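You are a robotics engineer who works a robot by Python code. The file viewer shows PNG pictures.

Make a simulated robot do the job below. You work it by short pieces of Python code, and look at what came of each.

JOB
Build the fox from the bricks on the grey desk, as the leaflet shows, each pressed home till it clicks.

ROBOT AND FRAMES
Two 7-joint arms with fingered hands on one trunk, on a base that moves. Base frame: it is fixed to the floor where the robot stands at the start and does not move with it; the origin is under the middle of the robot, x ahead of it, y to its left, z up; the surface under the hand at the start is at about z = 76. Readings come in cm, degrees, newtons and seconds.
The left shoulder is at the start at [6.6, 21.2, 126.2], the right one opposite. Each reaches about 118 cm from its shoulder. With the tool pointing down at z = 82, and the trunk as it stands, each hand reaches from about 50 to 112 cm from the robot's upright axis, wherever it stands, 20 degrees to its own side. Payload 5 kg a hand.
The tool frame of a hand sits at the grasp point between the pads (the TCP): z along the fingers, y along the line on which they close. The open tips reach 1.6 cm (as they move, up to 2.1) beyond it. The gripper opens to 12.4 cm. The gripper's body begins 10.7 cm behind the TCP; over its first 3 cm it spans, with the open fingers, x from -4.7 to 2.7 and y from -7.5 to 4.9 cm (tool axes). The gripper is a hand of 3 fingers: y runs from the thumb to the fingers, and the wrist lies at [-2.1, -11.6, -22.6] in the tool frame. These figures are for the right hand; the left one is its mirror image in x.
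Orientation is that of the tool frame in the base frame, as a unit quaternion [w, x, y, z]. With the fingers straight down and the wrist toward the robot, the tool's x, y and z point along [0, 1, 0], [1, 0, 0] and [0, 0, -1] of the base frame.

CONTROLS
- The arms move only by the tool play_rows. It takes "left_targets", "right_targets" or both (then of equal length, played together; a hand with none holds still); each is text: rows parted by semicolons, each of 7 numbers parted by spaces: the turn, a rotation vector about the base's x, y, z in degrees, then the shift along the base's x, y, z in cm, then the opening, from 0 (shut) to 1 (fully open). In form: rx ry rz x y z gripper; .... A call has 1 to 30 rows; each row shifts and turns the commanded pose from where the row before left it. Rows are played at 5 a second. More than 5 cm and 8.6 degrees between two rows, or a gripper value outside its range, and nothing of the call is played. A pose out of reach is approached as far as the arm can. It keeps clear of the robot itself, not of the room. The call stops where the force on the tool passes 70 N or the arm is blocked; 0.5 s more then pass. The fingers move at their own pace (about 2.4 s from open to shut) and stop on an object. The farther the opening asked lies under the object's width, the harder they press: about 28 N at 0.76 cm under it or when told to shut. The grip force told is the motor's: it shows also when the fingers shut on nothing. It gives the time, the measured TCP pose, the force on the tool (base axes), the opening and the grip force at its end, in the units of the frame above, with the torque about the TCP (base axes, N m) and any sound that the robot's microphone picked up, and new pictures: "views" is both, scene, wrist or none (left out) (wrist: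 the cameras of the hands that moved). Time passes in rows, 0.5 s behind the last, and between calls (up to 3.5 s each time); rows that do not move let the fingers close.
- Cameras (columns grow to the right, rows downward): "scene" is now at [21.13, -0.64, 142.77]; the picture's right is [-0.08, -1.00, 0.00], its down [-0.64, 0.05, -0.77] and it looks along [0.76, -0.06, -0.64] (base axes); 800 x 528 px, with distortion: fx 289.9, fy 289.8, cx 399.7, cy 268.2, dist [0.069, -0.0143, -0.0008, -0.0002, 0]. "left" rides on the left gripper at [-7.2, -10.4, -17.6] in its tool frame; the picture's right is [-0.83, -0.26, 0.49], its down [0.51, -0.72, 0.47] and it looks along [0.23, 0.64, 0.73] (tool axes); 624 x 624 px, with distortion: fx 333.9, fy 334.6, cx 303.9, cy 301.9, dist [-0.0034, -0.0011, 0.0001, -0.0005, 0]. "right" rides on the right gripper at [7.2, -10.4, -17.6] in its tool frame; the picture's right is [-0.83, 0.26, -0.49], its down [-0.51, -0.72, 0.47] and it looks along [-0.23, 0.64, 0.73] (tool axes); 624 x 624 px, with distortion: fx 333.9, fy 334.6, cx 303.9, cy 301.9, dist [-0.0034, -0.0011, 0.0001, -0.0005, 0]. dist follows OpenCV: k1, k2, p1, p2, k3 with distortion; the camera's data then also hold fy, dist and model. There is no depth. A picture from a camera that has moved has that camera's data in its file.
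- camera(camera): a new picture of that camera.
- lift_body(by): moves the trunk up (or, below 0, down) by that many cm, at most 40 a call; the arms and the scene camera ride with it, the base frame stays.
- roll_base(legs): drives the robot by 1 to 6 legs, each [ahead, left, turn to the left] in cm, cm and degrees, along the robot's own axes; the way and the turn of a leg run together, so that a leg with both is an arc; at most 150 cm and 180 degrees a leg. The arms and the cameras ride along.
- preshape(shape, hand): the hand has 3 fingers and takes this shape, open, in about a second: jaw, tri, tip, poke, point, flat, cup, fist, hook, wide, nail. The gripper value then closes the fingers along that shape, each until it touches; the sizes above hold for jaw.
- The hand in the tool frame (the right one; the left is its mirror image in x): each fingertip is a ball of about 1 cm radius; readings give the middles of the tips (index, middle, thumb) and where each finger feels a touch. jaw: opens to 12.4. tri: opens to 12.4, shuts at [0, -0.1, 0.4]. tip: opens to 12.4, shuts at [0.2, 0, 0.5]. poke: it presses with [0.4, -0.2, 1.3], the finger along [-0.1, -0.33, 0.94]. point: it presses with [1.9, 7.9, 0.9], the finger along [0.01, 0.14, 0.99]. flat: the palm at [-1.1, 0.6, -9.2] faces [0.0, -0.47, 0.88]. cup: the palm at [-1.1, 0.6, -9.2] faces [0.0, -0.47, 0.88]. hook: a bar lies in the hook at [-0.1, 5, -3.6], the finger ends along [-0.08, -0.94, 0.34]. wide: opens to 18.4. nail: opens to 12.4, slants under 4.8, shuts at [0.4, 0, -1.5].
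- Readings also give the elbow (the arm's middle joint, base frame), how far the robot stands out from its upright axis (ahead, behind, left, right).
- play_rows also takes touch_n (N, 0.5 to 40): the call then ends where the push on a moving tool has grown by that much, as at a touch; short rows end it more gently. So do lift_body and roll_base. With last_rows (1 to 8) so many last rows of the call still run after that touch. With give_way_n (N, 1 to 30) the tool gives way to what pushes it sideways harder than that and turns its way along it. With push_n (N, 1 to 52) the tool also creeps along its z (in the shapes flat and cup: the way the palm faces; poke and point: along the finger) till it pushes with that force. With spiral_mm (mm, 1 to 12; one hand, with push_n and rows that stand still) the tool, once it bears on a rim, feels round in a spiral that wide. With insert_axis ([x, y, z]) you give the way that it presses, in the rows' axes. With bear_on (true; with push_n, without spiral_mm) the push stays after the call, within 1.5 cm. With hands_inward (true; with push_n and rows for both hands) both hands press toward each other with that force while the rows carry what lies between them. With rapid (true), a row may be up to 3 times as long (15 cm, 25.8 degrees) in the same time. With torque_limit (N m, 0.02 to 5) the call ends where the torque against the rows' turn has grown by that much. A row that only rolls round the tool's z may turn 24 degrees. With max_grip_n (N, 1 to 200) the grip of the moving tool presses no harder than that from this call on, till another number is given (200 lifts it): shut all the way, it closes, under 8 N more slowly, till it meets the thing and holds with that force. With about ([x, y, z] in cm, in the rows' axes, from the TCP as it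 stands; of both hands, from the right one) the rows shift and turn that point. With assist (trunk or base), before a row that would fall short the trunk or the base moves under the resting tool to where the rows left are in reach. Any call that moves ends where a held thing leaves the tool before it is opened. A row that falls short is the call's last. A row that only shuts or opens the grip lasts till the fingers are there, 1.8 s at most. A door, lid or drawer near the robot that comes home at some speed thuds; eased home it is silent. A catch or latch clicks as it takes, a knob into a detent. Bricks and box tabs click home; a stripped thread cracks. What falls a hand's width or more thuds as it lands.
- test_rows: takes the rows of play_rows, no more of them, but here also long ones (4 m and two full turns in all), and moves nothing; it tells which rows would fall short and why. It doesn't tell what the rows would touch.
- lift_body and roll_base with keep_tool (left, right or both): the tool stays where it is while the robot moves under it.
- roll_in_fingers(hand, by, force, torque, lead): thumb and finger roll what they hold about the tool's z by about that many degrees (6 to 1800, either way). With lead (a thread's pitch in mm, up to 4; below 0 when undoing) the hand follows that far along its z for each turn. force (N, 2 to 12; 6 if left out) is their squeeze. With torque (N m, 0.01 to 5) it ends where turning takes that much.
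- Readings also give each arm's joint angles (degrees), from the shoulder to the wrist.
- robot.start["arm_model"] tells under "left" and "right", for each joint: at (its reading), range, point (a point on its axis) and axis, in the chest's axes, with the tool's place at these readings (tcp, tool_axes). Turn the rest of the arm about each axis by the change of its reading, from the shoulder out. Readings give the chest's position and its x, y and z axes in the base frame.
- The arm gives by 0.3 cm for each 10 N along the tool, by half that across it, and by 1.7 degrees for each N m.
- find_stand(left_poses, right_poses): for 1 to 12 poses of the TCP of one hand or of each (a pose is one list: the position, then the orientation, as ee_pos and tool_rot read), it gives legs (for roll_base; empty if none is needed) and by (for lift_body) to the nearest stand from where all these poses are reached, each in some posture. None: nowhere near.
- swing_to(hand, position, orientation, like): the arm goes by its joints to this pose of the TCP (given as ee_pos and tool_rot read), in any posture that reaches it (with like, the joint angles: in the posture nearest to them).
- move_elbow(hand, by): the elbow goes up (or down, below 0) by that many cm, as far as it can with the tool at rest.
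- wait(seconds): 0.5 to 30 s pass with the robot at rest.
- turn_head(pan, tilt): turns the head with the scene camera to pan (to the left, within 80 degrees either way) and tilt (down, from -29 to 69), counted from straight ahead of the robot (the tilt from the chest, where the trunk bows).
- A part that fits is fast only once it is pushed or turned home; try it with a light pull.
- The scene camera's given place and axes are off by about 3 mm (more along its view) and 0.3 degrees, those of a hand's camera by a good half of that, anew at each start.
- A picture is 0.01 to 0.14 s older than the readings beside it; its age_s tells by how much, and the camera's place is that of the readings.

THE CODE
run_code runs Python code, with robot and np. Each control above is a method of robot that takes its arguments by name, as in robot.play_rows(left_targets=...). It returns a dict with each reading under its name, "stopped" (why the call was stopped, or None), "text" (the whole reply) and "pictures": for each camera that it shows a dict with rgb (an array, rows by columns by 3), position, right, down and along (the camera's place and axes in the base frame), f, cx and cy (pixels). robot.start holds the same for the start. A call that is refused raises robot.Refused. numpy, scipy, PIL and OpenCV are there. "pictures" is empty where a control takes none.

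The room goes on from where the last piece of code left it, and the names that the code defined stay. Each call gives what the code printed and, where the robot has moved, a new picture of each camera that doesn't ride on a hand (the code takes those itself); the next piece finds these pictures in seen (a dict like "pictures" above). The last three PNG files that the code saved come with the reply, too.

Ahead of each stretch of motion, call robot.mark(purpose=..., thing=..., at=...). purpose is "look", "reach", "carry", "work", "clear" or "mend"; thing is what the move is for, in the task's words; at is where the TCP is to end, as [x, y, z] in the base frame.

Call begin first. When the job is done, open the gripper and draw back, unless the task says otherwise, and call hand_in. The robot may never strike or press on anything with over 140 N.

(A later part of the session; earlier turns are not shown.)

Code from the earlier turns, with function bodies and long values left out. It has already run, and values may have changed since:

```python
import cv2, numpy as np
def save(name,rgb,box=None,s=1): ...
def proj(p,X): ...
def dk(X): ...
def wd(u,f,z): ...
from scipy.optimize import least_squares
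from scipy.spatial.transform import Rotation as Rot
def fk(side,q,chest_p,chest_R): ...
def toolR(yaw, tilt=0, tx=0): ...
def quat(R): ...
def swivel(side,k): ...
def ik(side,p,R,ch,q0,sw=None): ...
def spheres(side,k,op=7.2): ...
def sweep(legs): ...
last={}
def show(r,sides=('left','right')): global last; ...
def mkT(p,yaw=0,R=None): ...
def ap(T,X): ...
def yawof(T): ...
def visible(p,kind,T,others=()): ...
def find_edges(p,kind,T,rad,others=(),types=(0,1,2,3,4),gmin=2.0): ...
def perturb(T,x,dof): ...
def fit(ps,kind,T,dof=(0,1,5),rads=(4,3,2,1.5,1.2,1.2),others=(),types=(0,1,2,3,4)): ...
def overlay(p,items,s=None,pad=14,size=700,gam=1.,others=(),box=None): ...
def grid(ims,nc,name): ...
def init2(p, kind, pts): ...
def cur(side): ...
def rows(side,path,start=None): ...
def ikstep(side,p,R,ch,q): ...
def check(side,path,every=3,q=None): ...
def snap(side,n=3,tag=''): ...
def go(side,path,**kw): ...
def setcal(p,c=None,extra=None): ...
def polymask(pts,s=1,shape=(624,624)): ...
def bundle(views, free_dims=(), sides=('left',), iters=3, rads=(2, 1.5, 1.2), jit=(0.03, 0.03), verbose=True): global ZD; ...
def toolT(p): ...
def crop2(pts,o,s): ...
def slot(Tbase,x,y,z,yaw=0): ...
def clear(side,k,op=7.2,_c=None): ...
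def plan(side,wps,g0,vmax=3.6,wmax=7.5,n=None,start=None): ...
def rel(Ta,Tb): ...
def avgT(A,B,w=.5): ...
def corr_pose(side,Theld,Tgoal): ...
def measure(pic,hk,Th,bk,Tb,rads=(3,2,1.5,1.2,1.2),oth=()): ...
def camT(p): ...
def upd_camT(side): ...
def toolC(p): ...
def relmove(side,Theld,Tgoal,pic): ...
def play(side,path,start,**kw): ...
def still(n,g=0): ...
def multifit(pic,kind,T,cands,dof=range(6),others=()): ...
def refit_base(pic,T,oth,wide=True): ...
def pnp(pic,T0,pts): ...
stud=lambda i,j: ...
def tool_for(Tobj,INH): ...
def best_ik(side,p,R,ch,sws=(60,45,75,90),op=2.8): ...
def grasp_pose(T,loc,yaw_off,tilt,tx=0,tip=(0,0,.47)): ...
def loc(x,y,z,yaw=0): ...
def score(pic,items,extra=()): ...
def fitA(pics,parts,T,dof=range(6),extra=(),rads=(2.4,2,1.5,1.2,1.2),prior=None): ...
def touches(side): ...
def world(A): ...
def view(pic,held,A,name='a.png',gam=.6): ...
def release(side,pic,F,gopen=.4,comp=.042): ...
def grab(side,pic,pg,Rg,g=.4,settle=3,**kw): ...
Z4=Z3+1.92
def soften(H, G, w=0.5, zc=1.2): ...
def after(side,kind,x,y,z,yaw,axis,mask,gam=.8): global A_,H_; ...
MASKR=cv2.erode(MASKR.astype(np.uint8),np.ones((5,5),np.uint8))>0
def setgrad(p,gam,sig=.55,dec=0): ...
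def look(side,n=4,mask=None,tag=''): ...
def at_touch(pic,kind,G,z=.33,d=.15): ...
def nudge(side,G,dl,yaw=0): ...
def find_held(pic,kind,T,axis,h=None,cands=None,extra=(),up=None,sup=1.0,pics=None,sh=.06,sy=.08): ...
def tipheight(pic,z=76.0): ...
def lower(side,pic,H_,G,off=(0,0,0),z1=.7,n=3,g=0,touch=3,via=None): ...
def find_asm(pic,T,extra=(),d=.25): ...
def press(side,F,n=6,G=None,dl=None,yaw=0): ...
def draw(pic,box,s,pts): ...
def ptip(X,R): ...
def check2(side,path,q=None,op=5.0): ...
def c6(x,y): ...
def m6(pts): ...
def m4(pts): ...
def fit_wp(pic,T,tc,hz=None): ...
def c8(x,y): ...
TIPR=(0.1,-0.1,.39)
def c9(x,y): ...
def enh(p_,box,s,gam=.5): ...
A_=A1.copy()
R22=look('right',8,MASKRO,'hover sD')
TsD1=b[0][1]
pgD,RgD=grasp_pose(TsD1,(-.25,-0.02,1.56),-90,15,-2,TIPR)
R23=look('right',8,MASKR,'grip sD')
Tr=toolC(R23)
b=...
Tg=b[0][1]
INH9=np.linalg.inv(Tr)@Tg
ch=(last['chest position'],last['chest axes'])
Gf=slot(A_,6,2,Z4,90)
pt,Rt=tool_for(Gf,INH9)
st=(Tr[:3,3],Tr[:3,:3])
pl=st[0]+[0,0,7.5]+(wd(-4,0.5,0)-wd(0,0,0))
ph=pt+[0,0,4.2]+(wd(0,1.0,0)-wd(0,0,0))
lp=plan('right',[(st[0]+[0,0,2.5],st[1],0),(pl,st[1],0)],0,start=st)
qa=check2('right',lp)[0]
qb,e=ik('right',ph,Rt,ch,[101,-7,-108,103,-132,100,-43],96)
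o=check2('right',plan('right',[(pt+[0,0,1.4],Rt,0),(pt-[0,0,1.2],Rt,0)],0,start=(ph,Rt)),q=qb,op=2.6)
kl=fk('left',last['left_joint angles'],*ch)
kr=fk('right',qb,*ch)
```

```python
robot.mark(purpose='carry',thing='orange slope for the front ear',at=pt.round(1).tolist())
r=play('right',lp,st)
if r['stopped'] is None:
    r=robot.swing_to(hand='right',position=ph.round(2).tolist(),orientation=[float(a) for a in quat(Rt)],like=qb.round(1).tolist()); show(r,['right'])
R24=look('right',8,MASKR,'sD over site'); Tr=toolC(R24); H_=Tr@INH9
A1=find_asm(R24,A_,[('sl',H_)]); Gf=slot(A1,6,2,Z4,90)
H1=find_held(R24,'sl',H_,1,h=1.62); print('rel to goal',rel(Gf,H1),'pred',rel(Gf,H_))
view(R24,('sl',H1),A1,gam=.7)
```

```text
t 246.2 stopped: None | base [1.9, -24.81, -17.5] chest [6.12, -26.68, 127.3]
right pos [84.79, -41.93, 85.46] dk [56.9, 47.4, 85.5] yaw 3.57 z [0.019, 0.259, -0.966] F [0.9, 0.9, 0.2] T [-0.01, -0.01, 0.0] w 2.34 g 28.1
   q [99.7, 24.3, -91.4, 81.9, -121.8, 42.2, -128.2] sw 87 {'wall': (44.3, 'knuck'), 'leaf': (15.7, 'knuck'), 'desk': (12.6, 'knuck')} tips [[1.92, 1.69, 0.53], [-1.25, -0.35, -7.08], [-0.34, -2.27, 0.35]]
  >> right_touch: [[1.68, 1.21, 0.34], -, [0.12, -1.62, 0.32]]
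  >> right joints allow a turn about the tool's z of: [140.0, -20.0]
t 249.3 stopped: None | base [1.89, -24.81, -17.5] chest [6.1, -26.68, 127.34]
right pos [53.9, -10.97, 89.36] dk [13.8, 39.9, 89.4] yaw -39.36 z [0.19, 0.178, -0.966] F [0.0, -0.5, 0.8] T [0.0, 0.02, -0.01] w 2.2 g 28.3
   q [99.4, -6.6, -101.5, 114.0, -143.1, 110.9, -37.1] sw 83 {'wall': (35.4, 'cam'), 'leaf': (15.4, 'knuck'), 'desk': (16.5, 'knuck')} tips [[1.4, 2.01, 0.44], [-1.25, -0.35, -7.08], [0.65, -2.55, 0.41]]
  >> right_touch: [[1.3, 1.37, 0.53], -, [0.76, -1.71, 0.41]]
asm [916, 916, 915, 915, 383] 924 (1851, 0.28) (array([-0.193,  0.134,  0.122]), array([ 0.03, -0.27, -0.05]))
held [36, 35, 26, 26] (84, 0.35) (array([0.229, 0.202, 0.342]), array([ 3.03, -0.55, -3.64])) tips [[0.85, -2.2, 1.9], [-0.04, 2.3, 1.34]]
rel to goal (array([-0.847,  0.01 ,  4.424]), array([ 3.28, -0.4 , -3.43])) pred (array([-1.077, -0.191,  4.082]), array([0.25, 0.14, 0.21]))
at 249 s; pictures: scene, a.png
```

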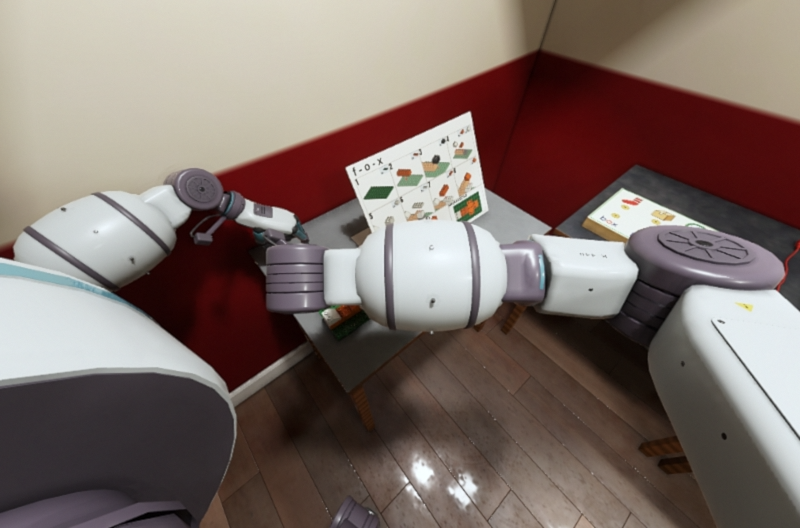

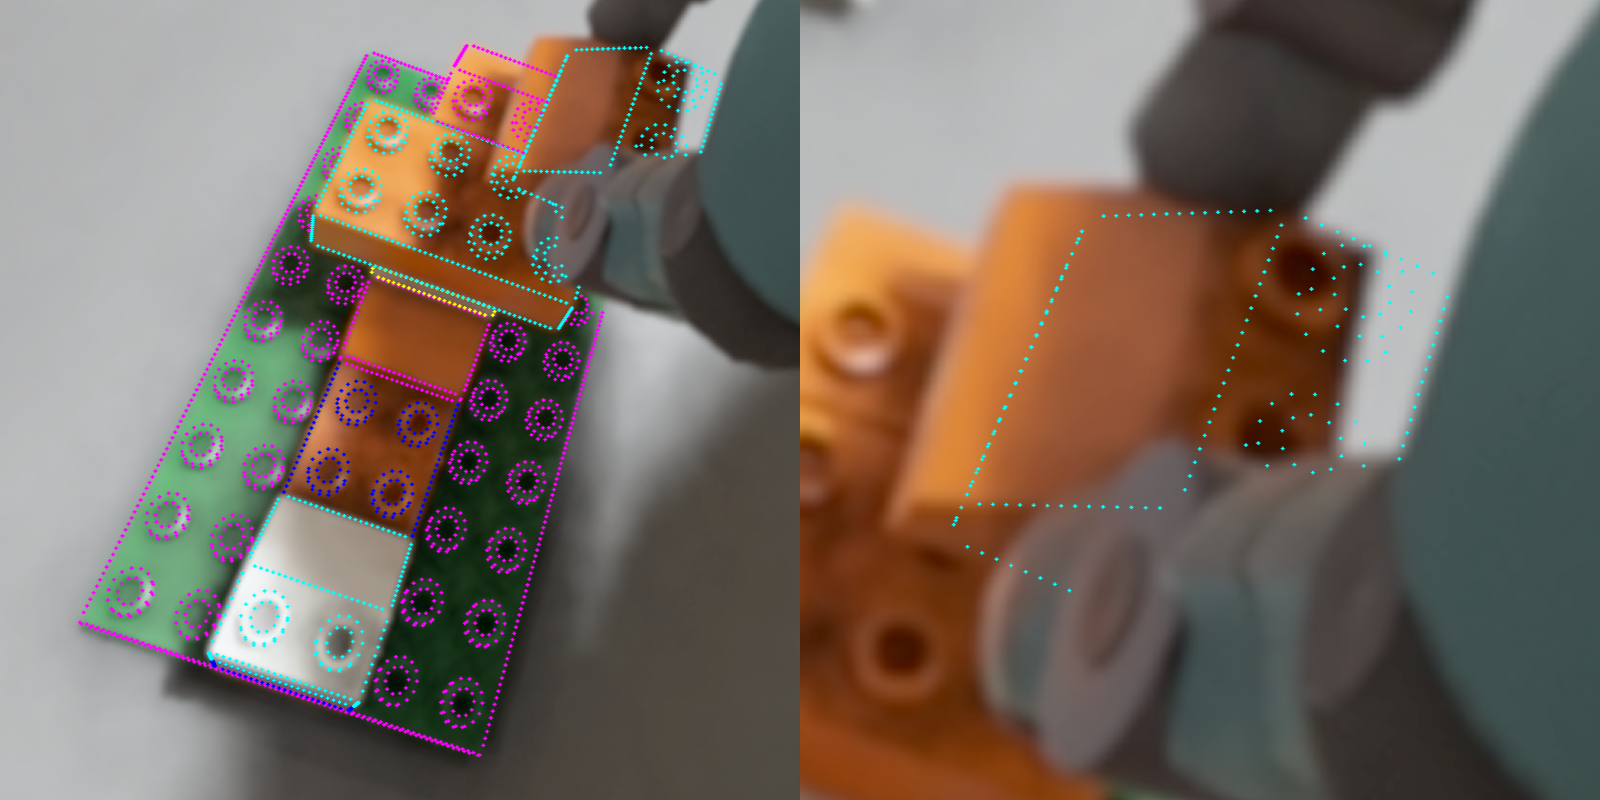

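```python
A_=A1.copy()
tp=R24['tips'][[0,2]]; tp0=R23['tips'][[0,2]]
ang=np.degrees(np.arctan2(*(tp[0]-tp[1])[:2])-np.arctan2(*(tp0[0]-tp0[1])[:2]))
print('pinch line turned',ang,'mid shift',tp.mean(0)-tp0.mean(0))
def c7(x,y): return None
save('b.png',(255*(R24['rgb']/255.)**.6).astype(np.uint8),(230,310,350,430),8)
Mv=mkT(tp.mean(0))@mkT([0,0,0],-ang)@mkT(-tp0.mean(0))
H0=Tr@Mv@INH9
grid([overlay(R24,[('sl',H0)],gam=.6,size=800,pad=25)],1,'a.png')
```

```text
pinch line turned 9.085944558914075 mid shift [ 0.825 -0.165 -0.065]
at 249 s; pictures: b.png, a.png
```

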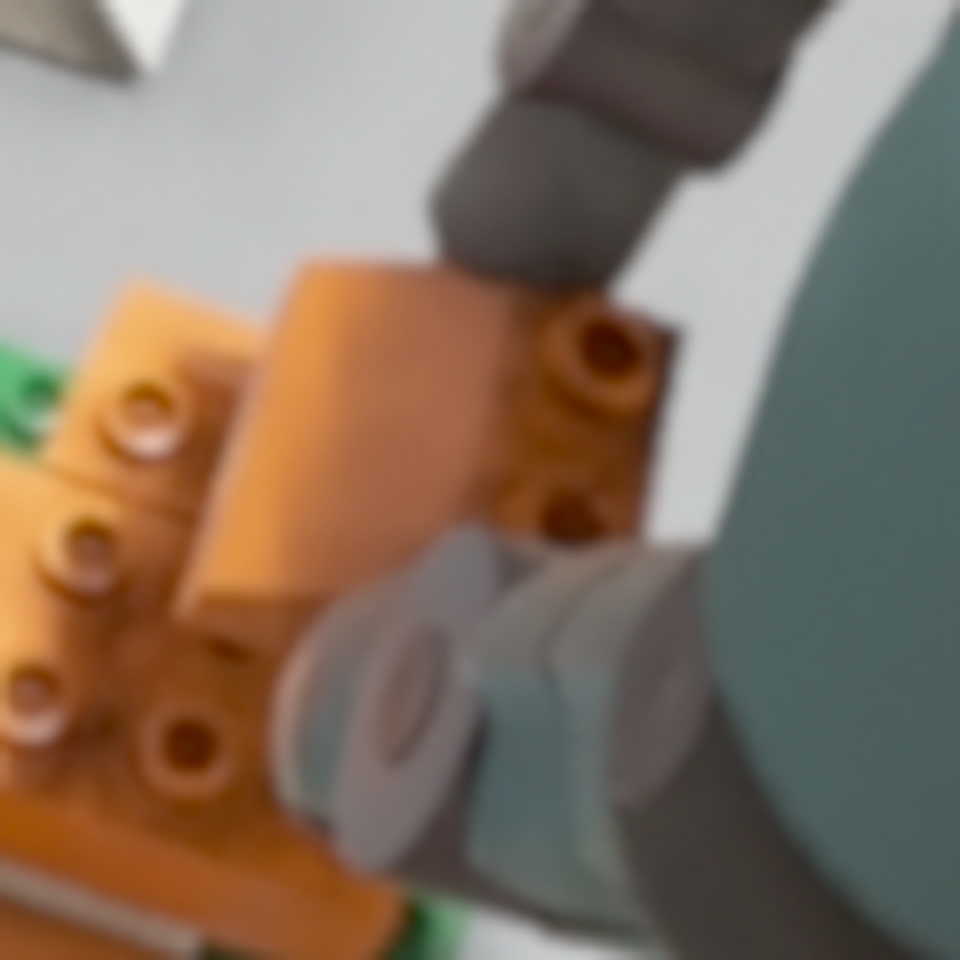

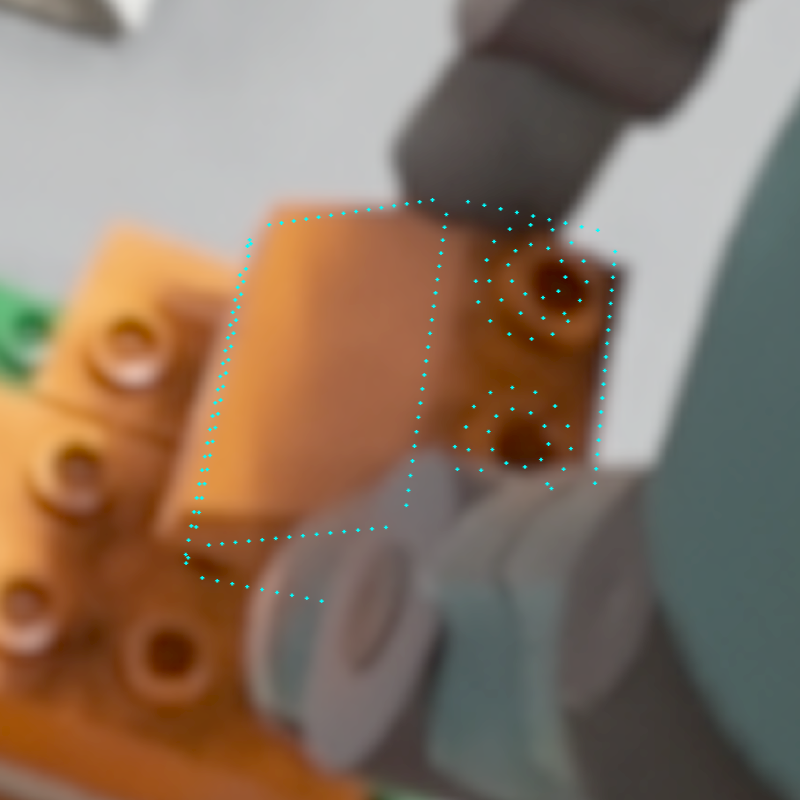

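```python
def cc(x,y): return (230+(x+.5)/8-.5,310+(y+.5)/8-.5)
w=1.585
obj=np.array([[w,-w,.62],[w,w,.62],[-w,-w,1.87],[-.8,-.8,2.1],[-.8,.8,2.1],[w,w,0]])
uv=np.array([cc(*a) for a in[(303,262),(190,597),(688,326),(610,345),(575,510),(175,615)]])
def f_(x):
    T=H0@mkT(x[:3],R=Rot.from_rotvec(np.radians(x[3:])).as_matrix()); l=ap(np.linalg.inv(T)@Tr,tp)
    return np.r_[(proj(R24,ap(T,obj))-uv).ravel(),l[:,1].mean()/.1]
s_=least_squares(f_,np.zeros(6)); print(s_.x.round(2),np.abs(s_.fun).round(1))
H1=H0@mkT(s_.x[:3],R=Rot.from_rotvec(np.radians(s_.x[3:])).as_matrix())
MASKR9=polymask([[(623,230),(440,195),(380,205),(300,290)]+[cc(*a) for a in[(490,40),(480,110),(415,200),(430,265),(530,305),(615,305),(700,185),(870,130),(760,330),(700,535),(520,530),(470,505),(400,560),(300,620),(255,740),(280,820),(350,890),(640,959)]]+[(380,470),(623,560)]])
R24['mask']=MASKR9
H2=find_held(R24,'sl',H1,1,h=None); print('rel to goal',rel(Gf,H1),rel(Gf,H2))
print('touch',ap(np.linalg.inv(H2)@Tr,np.array([[1.3, 1.37, 0.53],[0.76, -1.71, 0.41]])).round(2))
grid([overlay(R24,[('sl',H1)],gam=.6,size=800,pad=25),overlay(R24,[('sl',H2)],gam=.6,size=800,pad=25)],2,'a.png')
```

```text
[ 0.15  0.16  0.29  5.28 -7.02 -6.01] [0.6 0.3 1.3 1.7 0.5 0.5 0.9 0.5 0.6 0.7 0.4 0.4 0.6]
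held [63, 63, 63, 63] (111, 0.34) (array([-0.022, -0.235, -0.28 ]), array([-5.09, -0.74, -0.04])) tips [[0.13, -2.28, 1.8], [-0.3, 2.32, 1.66]]
rel to goal (array([-0.175,  0.114,  4.633]), array([ 3.72, -6.2 ,  3.07])) (array([-0.153, -0.103,  4.339]), array([-1.34, -7.06,  2.73]))
touch [[ 0.09 -1.64  1.69]
 [-0.25  1.47  1.69]]
at 249 s; pictures: a.png
```

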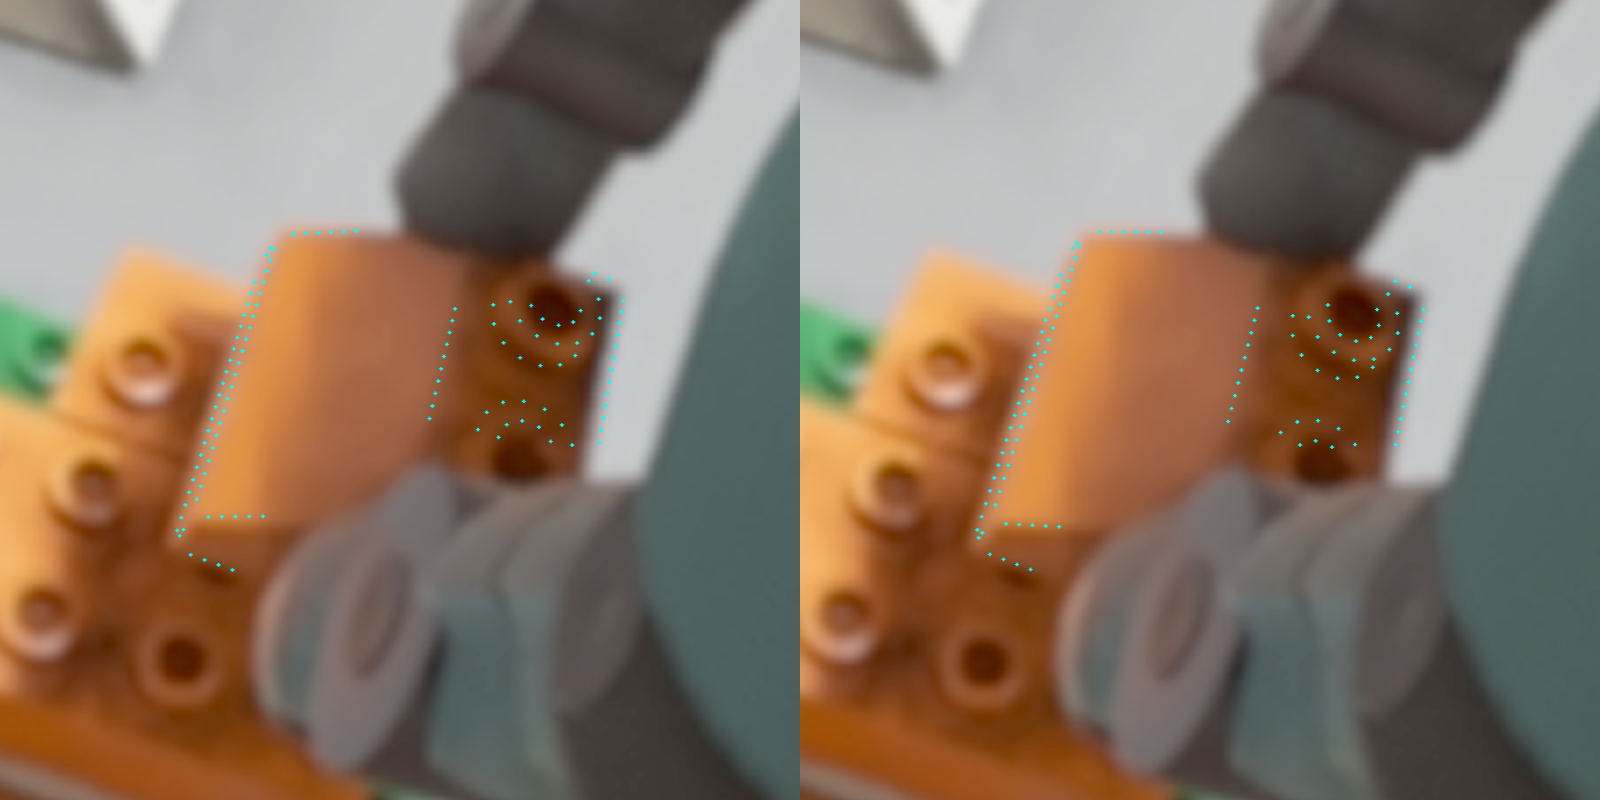

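```python
INH9=np.linalg.inv(Tr)@H2; st=(Tr[:3,3],Tr[:3,:3]); ch=(last['chest position'],last['chest axes'])
pt,Rt=tool_for(Gf,INH9)
path=plan('right',[(pt+[0,0,.9],Rt,0)],0,start=st,n=7)
q_=check('right',path+[(pt-[0,0,1.],Rt,0)],every=2)
print(robot.test_rows(right_targets=rows('right',path+[(pt-[0,0,1.],Rt,0)],st))['text'])
for sw in(83,88,93): print(ik('right',pt,Rt,ch,last['right_joint angles'],sw))
```

```text
0 [13.7, 39.8, 89.2] err 0.0 sw 83 [99.0, -7.0, -102.0, 113.0, -143.0, 111.0, -37.0] {'wall': (35.1, 'cam'), 'leaf': (15.0, 'knuck'), 'desk': (16.3, 'knuck')}
   2 [13.7, 39.7, 88.0] err 0.0 sw 82 [99.0, -8.0, -102.0, 111.0, -141.0, 111.0, -38.0] {'wall': (34.0, 'cam'), 'leaf': (14.3, 'knuck'), 'desk': (15.2, 'knuck')}
   4 [13.7, 39.5, 86.7] err 0.0 sw 82 [98.0, -9.0, -102.0, 108.0, -140.0, 112.0, -39.0] {'wall': (32.7, 'cam'), 'leaf': (13.4, 'knuck'), 'desk': (14.0, 'knuck')}
   6 [13.6, 39.5, 86.1] err 0.0 sw 82 [97.0, -9.0, -102.0, 107.0, -139.0, 112.0, -40.0] {'wall': (32.1, 'cam'), 'leaf': (13.0, 'knuck'), 'desk': (13.4, 'knuck')}
   7 [13.6, 39.5, 84.2] err 0.0 sw 82 [96.0, -9.0, -104.0, 106.0, -140.0, 111.0, -39.0] {'wall': (32.1, 'cam'), 'leaf': (12.3, 'knuck'), 'desk': (11.5, 'knuck')}
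  worst {'wall': (32.1, 'cam', 6), 'leaf': (12.3, 'knuck', 7), 'desk': (11.5, 'knuck', 7)} rows 8
every row is in reach
right fingertips at the last pose, as now bent (base frame): [[56.6, -10.8, 83.9], [52.3, -11.9, 91.1], [52.7, -8.4, 83.8]]
(array([  97.74292217,   -9.56265622, -103.42537886,  106.7011356 ,
       -138.61437354,  111.18387289,  -38.65169781]), np.float64(6.837518232426664e-14))
(array([ 101.53614334,  -10.5414596 , -105.94103277,  106.70149603,
       -134.74228833,  108.33462447,  -35.44243002]), np.float64(6.831105998715449e-14))
(array([ 105.2957079 ,  -11.68126092, -108.39415053,  106.70187461,
       -131.10088382,  105.29367253,  -32.48901874]), np.float64(2.31155040760335e-11))
at 249 s; pictures: scene
```

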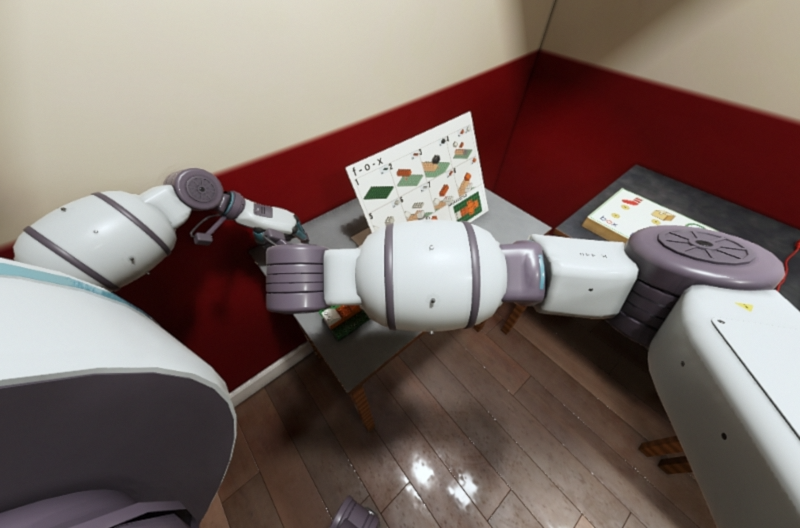

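```python
r=play('right',path,st)
R25=look('right',8,MASKR9,'sD hover'); Tr=toolC(R25); H_=Tr@INH9
A1=find_asm(R25,A_,[('sl',H_)]); A_=A1.copy(); Gf=slot(A_,6,2,Z4,90)
H1=find_held(R25,'sl',H_,1,h=None); print('rel to goal',rel(Gf,H1),'pred',rel(Gf,H_))
view(R25,('sl',H1),A_,gam=.6)
```

```text
t 251.2 stopped: None | base [1.89, -24.81, -17.5] chest [6.11, -26.68, 127.27]
right pos [54.12, -10.56, 86.03] dk [13.7, 39.5, 86.0] yaw -41.91 z [0.103, 0.092, -0.99] F [-0.2, 0.6, -0.3] T [0.01, -0.03, 0.02] w 2.29 g 28.2
   q [95.0, -8.8, -100.5, 107.5, -141.7, 114.2, -41.7] sw 79 {'wall': (32.3, 'cam'), 'leaf': (13.3, 'knuck'), 'desk': (13.4, 'knuck')} tips [[0.6, 2.05, 0.43], [-1.25, -0.35, -7.08], [0.76, -2.34, 0.47]]
  >> right_touch: [[0.61, 1.53, 0.52], -, [0.58, -1.7, 0.36]]
  >> right joints allow a turn about the tool's z of: [270.0, -180.0]
asm [781, 781, 781, 780, 417] 783 (1903, 0.35) (array([ 0.127, -0.165, -0.047]), array([-0.06,  0.05,  0.07]))
held [76, 25, 25, 24] (104, 0.23) (array([-0.296, -0.055, -0.094]), array([ 1.73,  1.76, -8.69])) tips [[-0.09, -2.19, 1.86], [-0.28, 2.19, 1.65]]
rel to goal (array([-0.32 , -0.101,  0.811]), array([ 1.67,  1.71, -8.68])) pred (array([-0.024, -0.045,  0.904]), array([-0.06, -0.05,  0.01]))
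at 251 s; pictures: scene, a.png
```

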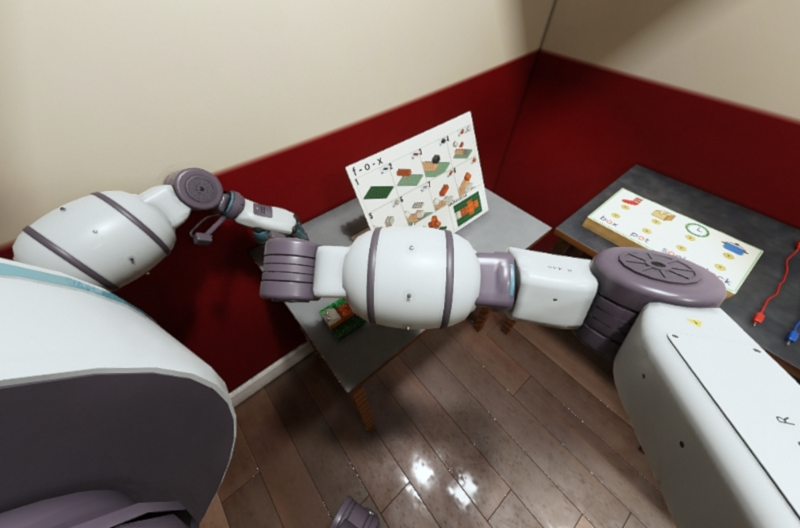

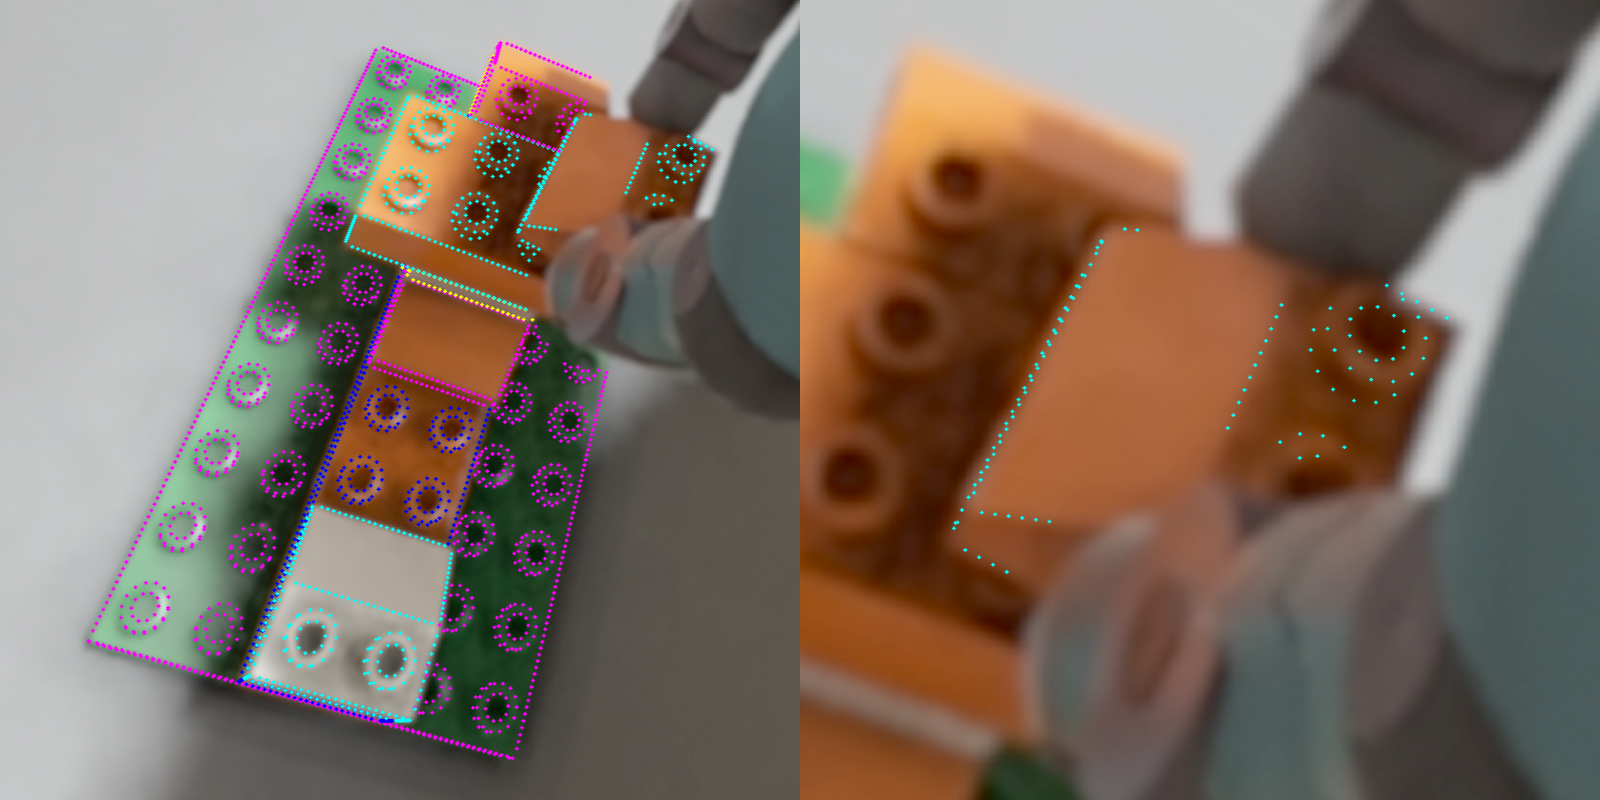

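```python
INH9=np.linalg.inv(Tr)@H1
for i in range(2):
    r=robot.wait(seconds=1.0); print(r['t'],r['right_fingertips'],r.get('right_touch'),r['right_width'],r['right_grasp_force'])
show(r,['right'])
R26=look('right',8,MASKR9,'sD hover'); Tr=toolC(R26); H_=Tr@INH9
H1=find_held(R26,'sl',H_,1,h=None); print('rel to goal',rel(Gf,H1),'pred',rel(Gf,H_))
view(R26,('sl',H1),A_,gam=.6)
```

```text
252.2 [[0.6, 2.05, 0.43], [-1.25, -0.35, -7.08], [0.6, -2.38, 0.45]] [[0.67, 1.51, 0.46], None, [0.62, -1.68, 0.42]] 2.32 27.8
253.2 [[0.6, 2.05, 0.43], [-1.25, -0.35, -7.08], [0.46, -2.37, 0.36]] [[0.58, 1.52, 0.49], None, [0.42, -1.72, 0.41]] 2.28 28.0
t 253.2 stopped: None | base [1.89, -24.81, -17.5] chest [6.11, -26.68, 127.27]
right pos [54.13, -10.56, 86.03] dk [13.7, 39.5, 86.0] yaw -41.92 z [0.105, 0.093, -0.99] F [0.1, -0.4, 0.5] T [-0.02, 0.01, -0.04] w 2.28 g 28.0
   q [95.0, -8.8, -100.5, 107.5, -141.7, 114.2, -41.7] sw 79 {'wall': (32.3, 'cam'), 'leaf': (13.3, 'knuck'), 'desk': (13.4, 'knuck')} tips [[0.6, 2.05, 0.43], [-1.25, -0.35, -7.08], [0.46, -2.37, 0.36]]
  >> left_mean force: [-0.02, -0.14, -0.24]
  >> right_mean force: [-0.25, 0.08, -0.14]
  >> right_touch: [[0.58, 1.52, 0.49], -, [0.42, -1.72, 0.41]]
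held [57, 56, 56, 56] (94, 0.29) (array([-0.179,  0.   ,  0.052]), array([-0.23,  1.28,  5.21])) tips [[-0.15, -2.19, 1.79], [-0.25, 2.22, 1.65]]
rel to goal (array([-0.49 , -0.082,  0.876]), array([ 1.62,  2.88, -3.45])) pred (array([-0.314, -0.108,  0.818]), array([ 1.67,  1.67, -8.68]))
at 253 s; pictures: scene, a.png
```

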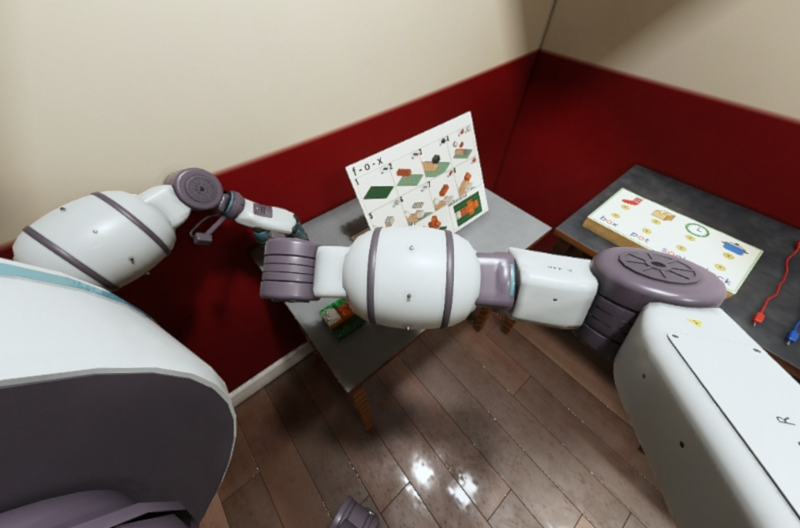

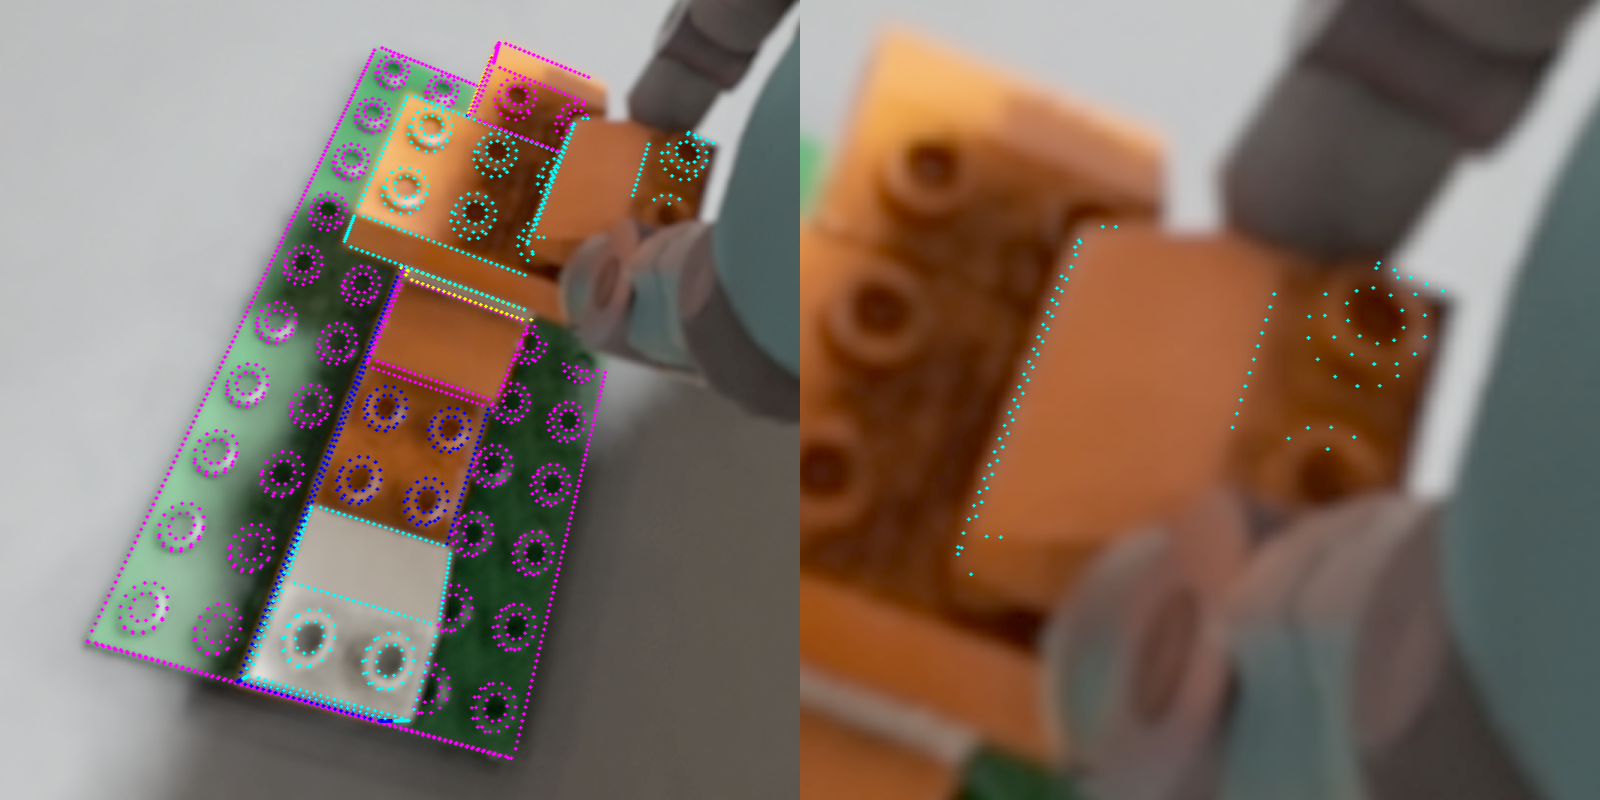

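```python
INH9=np.linalg.inv(Tr)@H1; prev=R26; tp0=R26['tips'][[0,2]]
def imshift(a,b_,box=(285,345,325,385)):
    a=cv2.cvtColor(a['rgb'],cv2.COLOR_RGB2GRAY).astype(np.float32); b_=cv2.cvtColor(b_['rgb'],cv2.COLOR_RGB2GRAY).astype(np.float32)
    w_=np.eye(2,3,dtype=np.float32); cc_,w_=cv2.findTransformECC(a[box[1]:box[3],box[0]:box[2]],b_[box[1]:box[3],box[0]:box[2]],w_,cv2.MOTION_EUCLIDEAN); return w_[:,2].round(2),round(np.degrees(np.arcsin(w_[1,0])),2)
for i in range(4):
    r=robot.wait(seconds=1.5); last=r
    nw=look('right',4,MASKR9,'sD hover'); sh=imshift(prev,nw); prev=nw
    print(r['t'],r['right_fingertips'],r.get('right_touch'),r['right_width'],r['right_grasp_force'],sh)
    if np.abs(sh[0]).max()<.2 and abs(sh[1])<.3: break
R27=look('right',8,MASKR9,'sD hover'); Tr=toolC(R27)
tp=R27['tips'][[0,2]]
def follow(I,tp0,tp):
    ang=np.degrees(np.arctan2(*(tp[0]-tp[1])[:2])-np.arctan2(*(tp0[0]-tp0[1])[:2])); m_=(tp.mean(0)-tp0.mean(0))*[1,0,0]
    return mkT(tp0.mean(0)+m_)@mkT([0,0,0],-ang)@mkT(-tp0.mean(0))@I
H_=Tr@follow(INH9,tp0,tp)
H1=find_held(R27,'sl',H_,1,h=None); print('rel to goal',rel(Gf,H1),'pred',rel(Gf,H_))
view(R27,('sl',H1),A_,gam=.6)
```

```text
254.7 [[0.6, 2.05, 0.43], [-1.25, -0.35, -7.08], [0.46, -2.37, 0.36]] [[0.61, 1.5, 0.51], None, [0.39, -1.67, 0.4]] 2.28 28.6 (array([-0.01,  0.05], dtype=float32), np.float32(-0.1))
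held [57, 56, 56, 56] (94, 0.3) (array([0.002, 0.005, 0.004]), array([ 0.05, -0.11,  0.07])) tips [[-0.15, -2.2, 1.79], [-0.25, 2.22, 1.65]]
rel to goal (array([-0.488, -0.077,  0.879]), array([ 1.66,  2.76, -3.38])) pred (array([-0.49 , -0.082,  0.876]), array([ 1.62,  2.88, -3.45]))
at 255 s; pictures: scene, a.png
```

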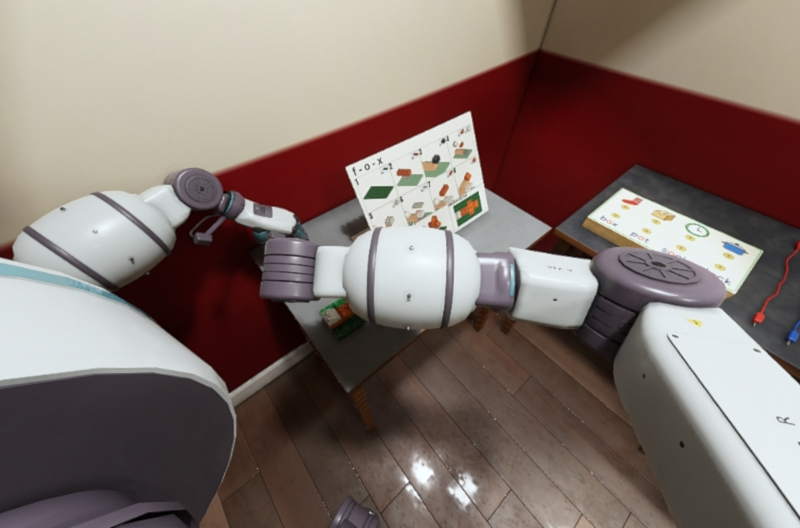

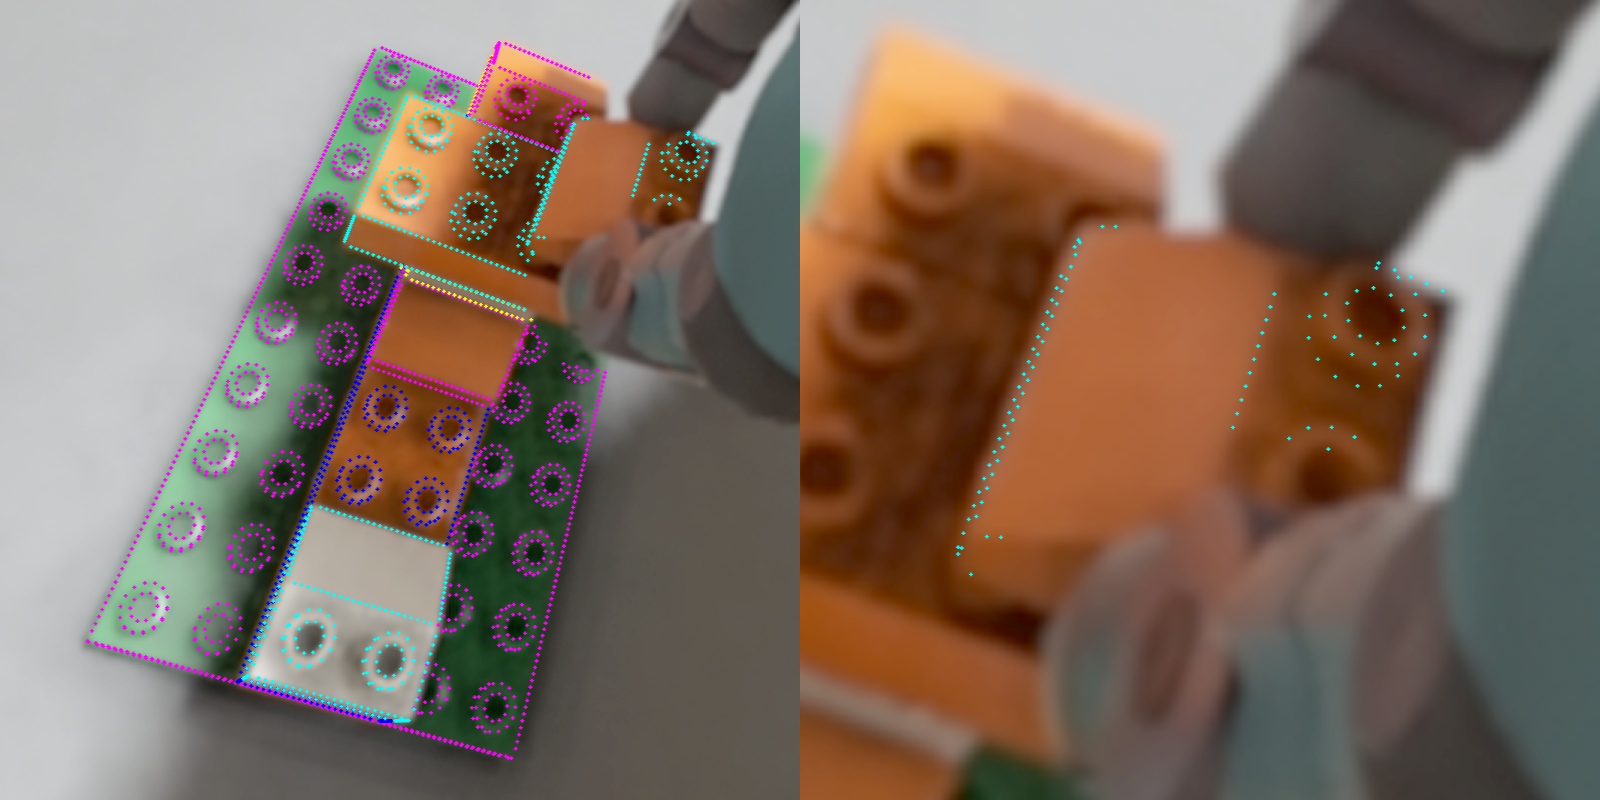

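```python
r,INH9=lower('right',R27,H1,Gf,z1=.7,n=4)
tp0=R27['tips'][[0,2]]
R28=look('right',8,MASKR9,'sD touch'); Tr=toolC(R28); H_=Tr@follow(INH9,tp0,R28['tips'][[0,2]])
A1=find_asm(R28,A_,[('sl',H_)]); A_=A1.copy(); Gf=slot(A_,6,2,Z4,90)
H1=find_held(R28,'sl',H_,1,h=None); print('rel to goal',rel(Gf,H1),'pred',rel(Gf,H_))
T1=at_touch(R28,'sl',Gf,z=.38)
view(R28,('sl',H1),A_,gam=.6)
```

```text
t 257.3 stopped: stopped in row 10 (right hand): the force on the tool changed by as much as was asked; the commanded pose now lies on the row's line, as far along as the tool got | base [1.89, -24.81, -17.5] chest [6.15, -26.57, 127.16]
right pos [54.26, -10.23, 85.36] dk [13.6, 39.1, 85.4] yaw -38.67 z [0.153, 0.118, -0.981] F [-0.7, -0.8, 0.2] T [0.0, 0.0, 0.02] w 2.33 g 28.2
   q [93.0, -7.6, -101.1, 109.1, -148.1, 112.8, -44.2] sw 77 {'wall': (33.3, 'cam'), 'leaf': (12.8, 'knuck'), 'desk': (12.7, 'knuck')} tips [[0.6, 2.05, 0.43], [-1.25, -0.35, -7.08], [0.39, -2.38, 0.4]]
  >> right_touch: [[0.62, 1.52, 0.51], -, [0.54, -1.71, 0.41]]
  >> right joints allow a turn about the tool's z of: [270.0, -180.0]
  >> stopped in row 10 (right hand): the force on the tool changed by as much as was asked; the commanded pose now lies on the row's line, as far along as the tool got
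asm [869, 868, 865, 814, 431] 893 (1782, 0.31) (array([-0.115,  0.232, -0.019]), array([ 0.2 , -0.08, -0.74]))
held [63, 63, 63, 63] (103, 0.27) (array([0.079, 0.005, 0.021]), array([ 0.32,  0.08, -1.74])) tips [[-0.17, -2.2, 1.78], [-0.39, 2.22, 1.58]]
rel to goal (array([ 0.005, -0.073,  0.222]), array([ 0.11,  0.16, -0.11])) pred (array([-0.074, -0.081,  0.201]), array([-0.21,  0.08,  1.63]))
at touch [61, 61, 61, 61] (98, 0.27) (array([0.024, 0.023, 0.38 ]), array([-0.  ,  0.  , -0.19])) tips [[-0.18, -2.3, 1.62], [-0.41, 2.12, 1.42]]
at 257 s; pictures: scene, a.png
```

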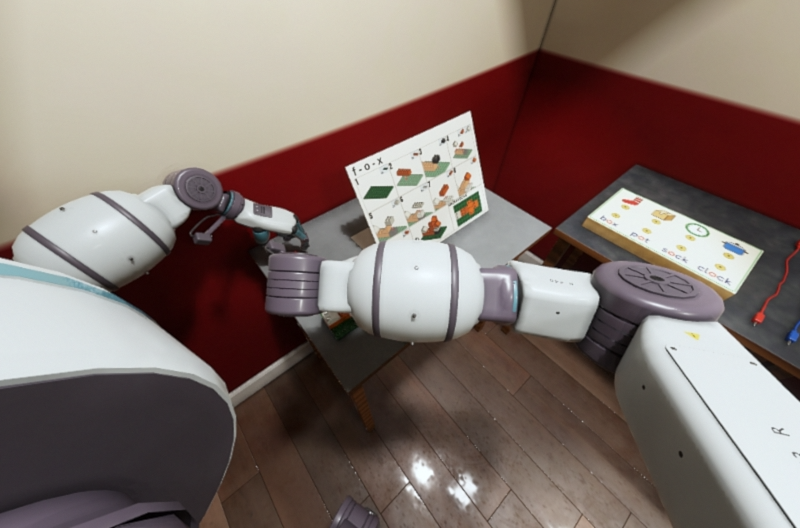

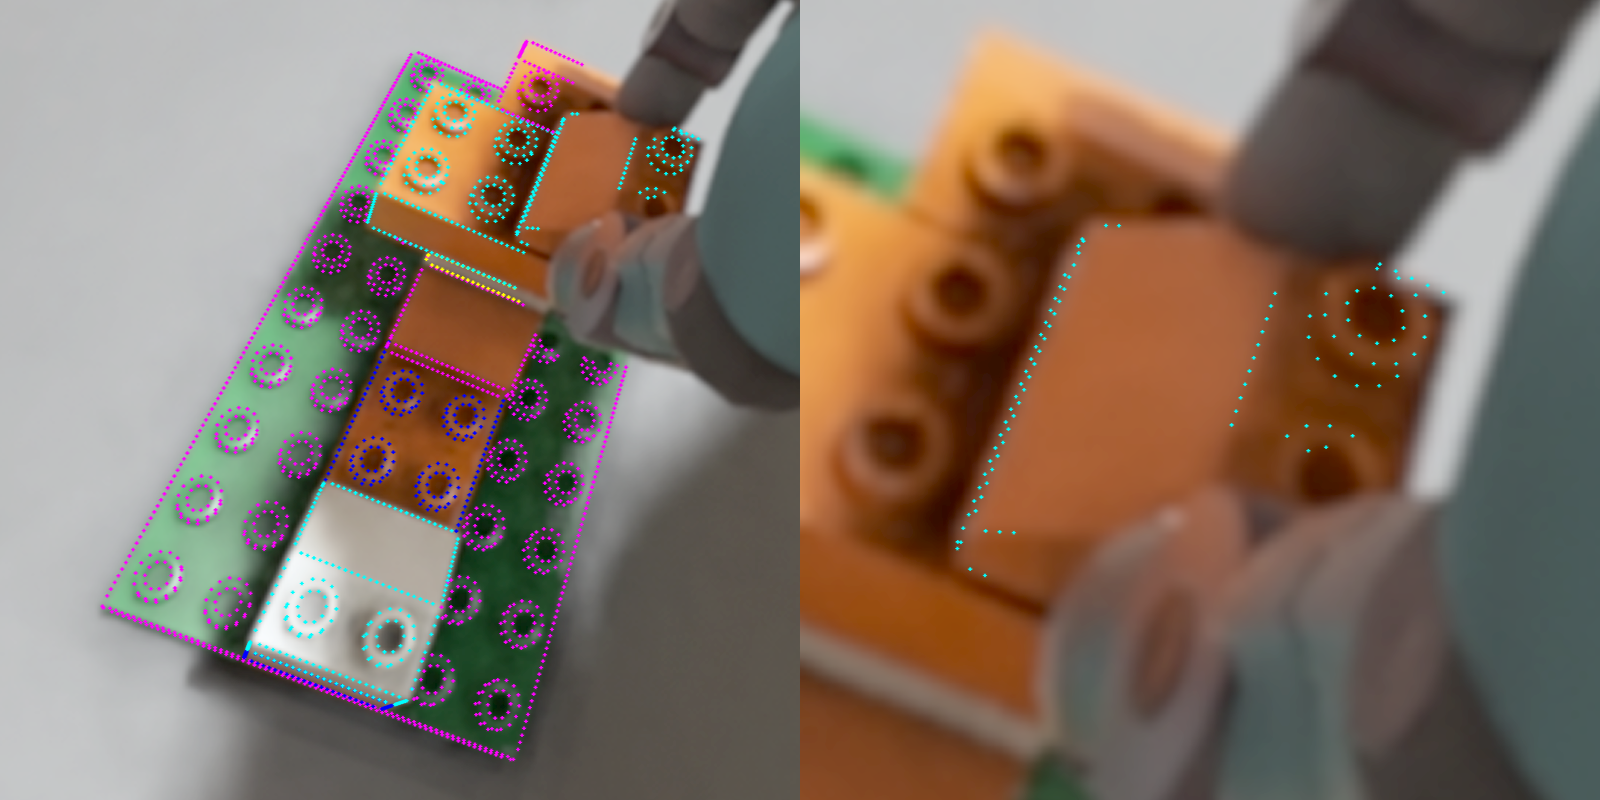

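```python
robot.mark(purpose='work',thing='orange slope for the front ear (press it home)',at=(Tr[:3,3]-[0,0,.35]).round(1).tolist())
r=press('right',22,n=7)
R29=look('right',8,MASKR9,'sD pressed'); Tr=toolC(R29)
A1=find_asm(R29,A_,[('sl',Gf)]); A_=A1.copy(); Gf=slot(A_,6,2,Z4,90)
T1,q=fitA(R29,[('sl',np.eye(4))],Gf,dof=(2,3,4),extra=world(A_),rads=(2,1.6,1.2,1.2,1.0)); print('   z,tilt',q,rel(Gf,T1))
T1=at_touch(R29,'sl',Gf,z=0)
view(R29,('sl',Gf),A_,gam=.6)
```

```text
t 258.8 stopped: None | base [1.89, -24.81, -17.5] chest [6.14, -26.82, 127.25]
right pos [54.25, -10.13, 84.97] dk [13.6, 39.1, 85.0] yaw -38.79 z [0.16, 0.126, -0.979] F [-1.2, 1.5, 20.6] T [0.11, -0.06, -0.07] w 2.41 g 28.0
   q [92.7, -7.6, -101.6, 108.8, -148.7, 112.3, -43.6] sw 77 {'wall': (33.5, 'cam'), 'leaf': (12.7, 'knuck'), 'desk': (12.3, 'knuck')} tips [[0.6, 2.05, 0.43], [-1.25, -0.35, -7.08], [0.42, -2.28, 0.27]]
  >> left_mean force: [0.06, 0.03, 0.01]
  >> right_mean force: [0.04, 0.06, 15.22]
  >> right_touch: [[0.6, 1.41, 0.45], -, [0.4, -1.62, 0.39]]
  >> right joints allow a turn about the tool's z of: [270.0, -180.0]
  >> heard: click
asm [882, 881, 880, 879, 407] 888 (1740, 0.31) (array([ 0.081, -0.085,  0.069]), array([ 0.07,  0.05, -0.07]))
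   z,tilt (92, 0.26) (array([-0.   ,  0.   , -0.036]), array([ 1.49, -0.18, -0.01]))
at touch [57, 56, 56, 56] (94, 0.28) (array([ 0.004, -0.018, -0.   ]), array([-0.  ,  0.  , -0.49])) tips [[-0.12, -2.21, 1.56], [-0.36, 2.12, 1.49]]
at 259 s; pictures: scene, a.png
```

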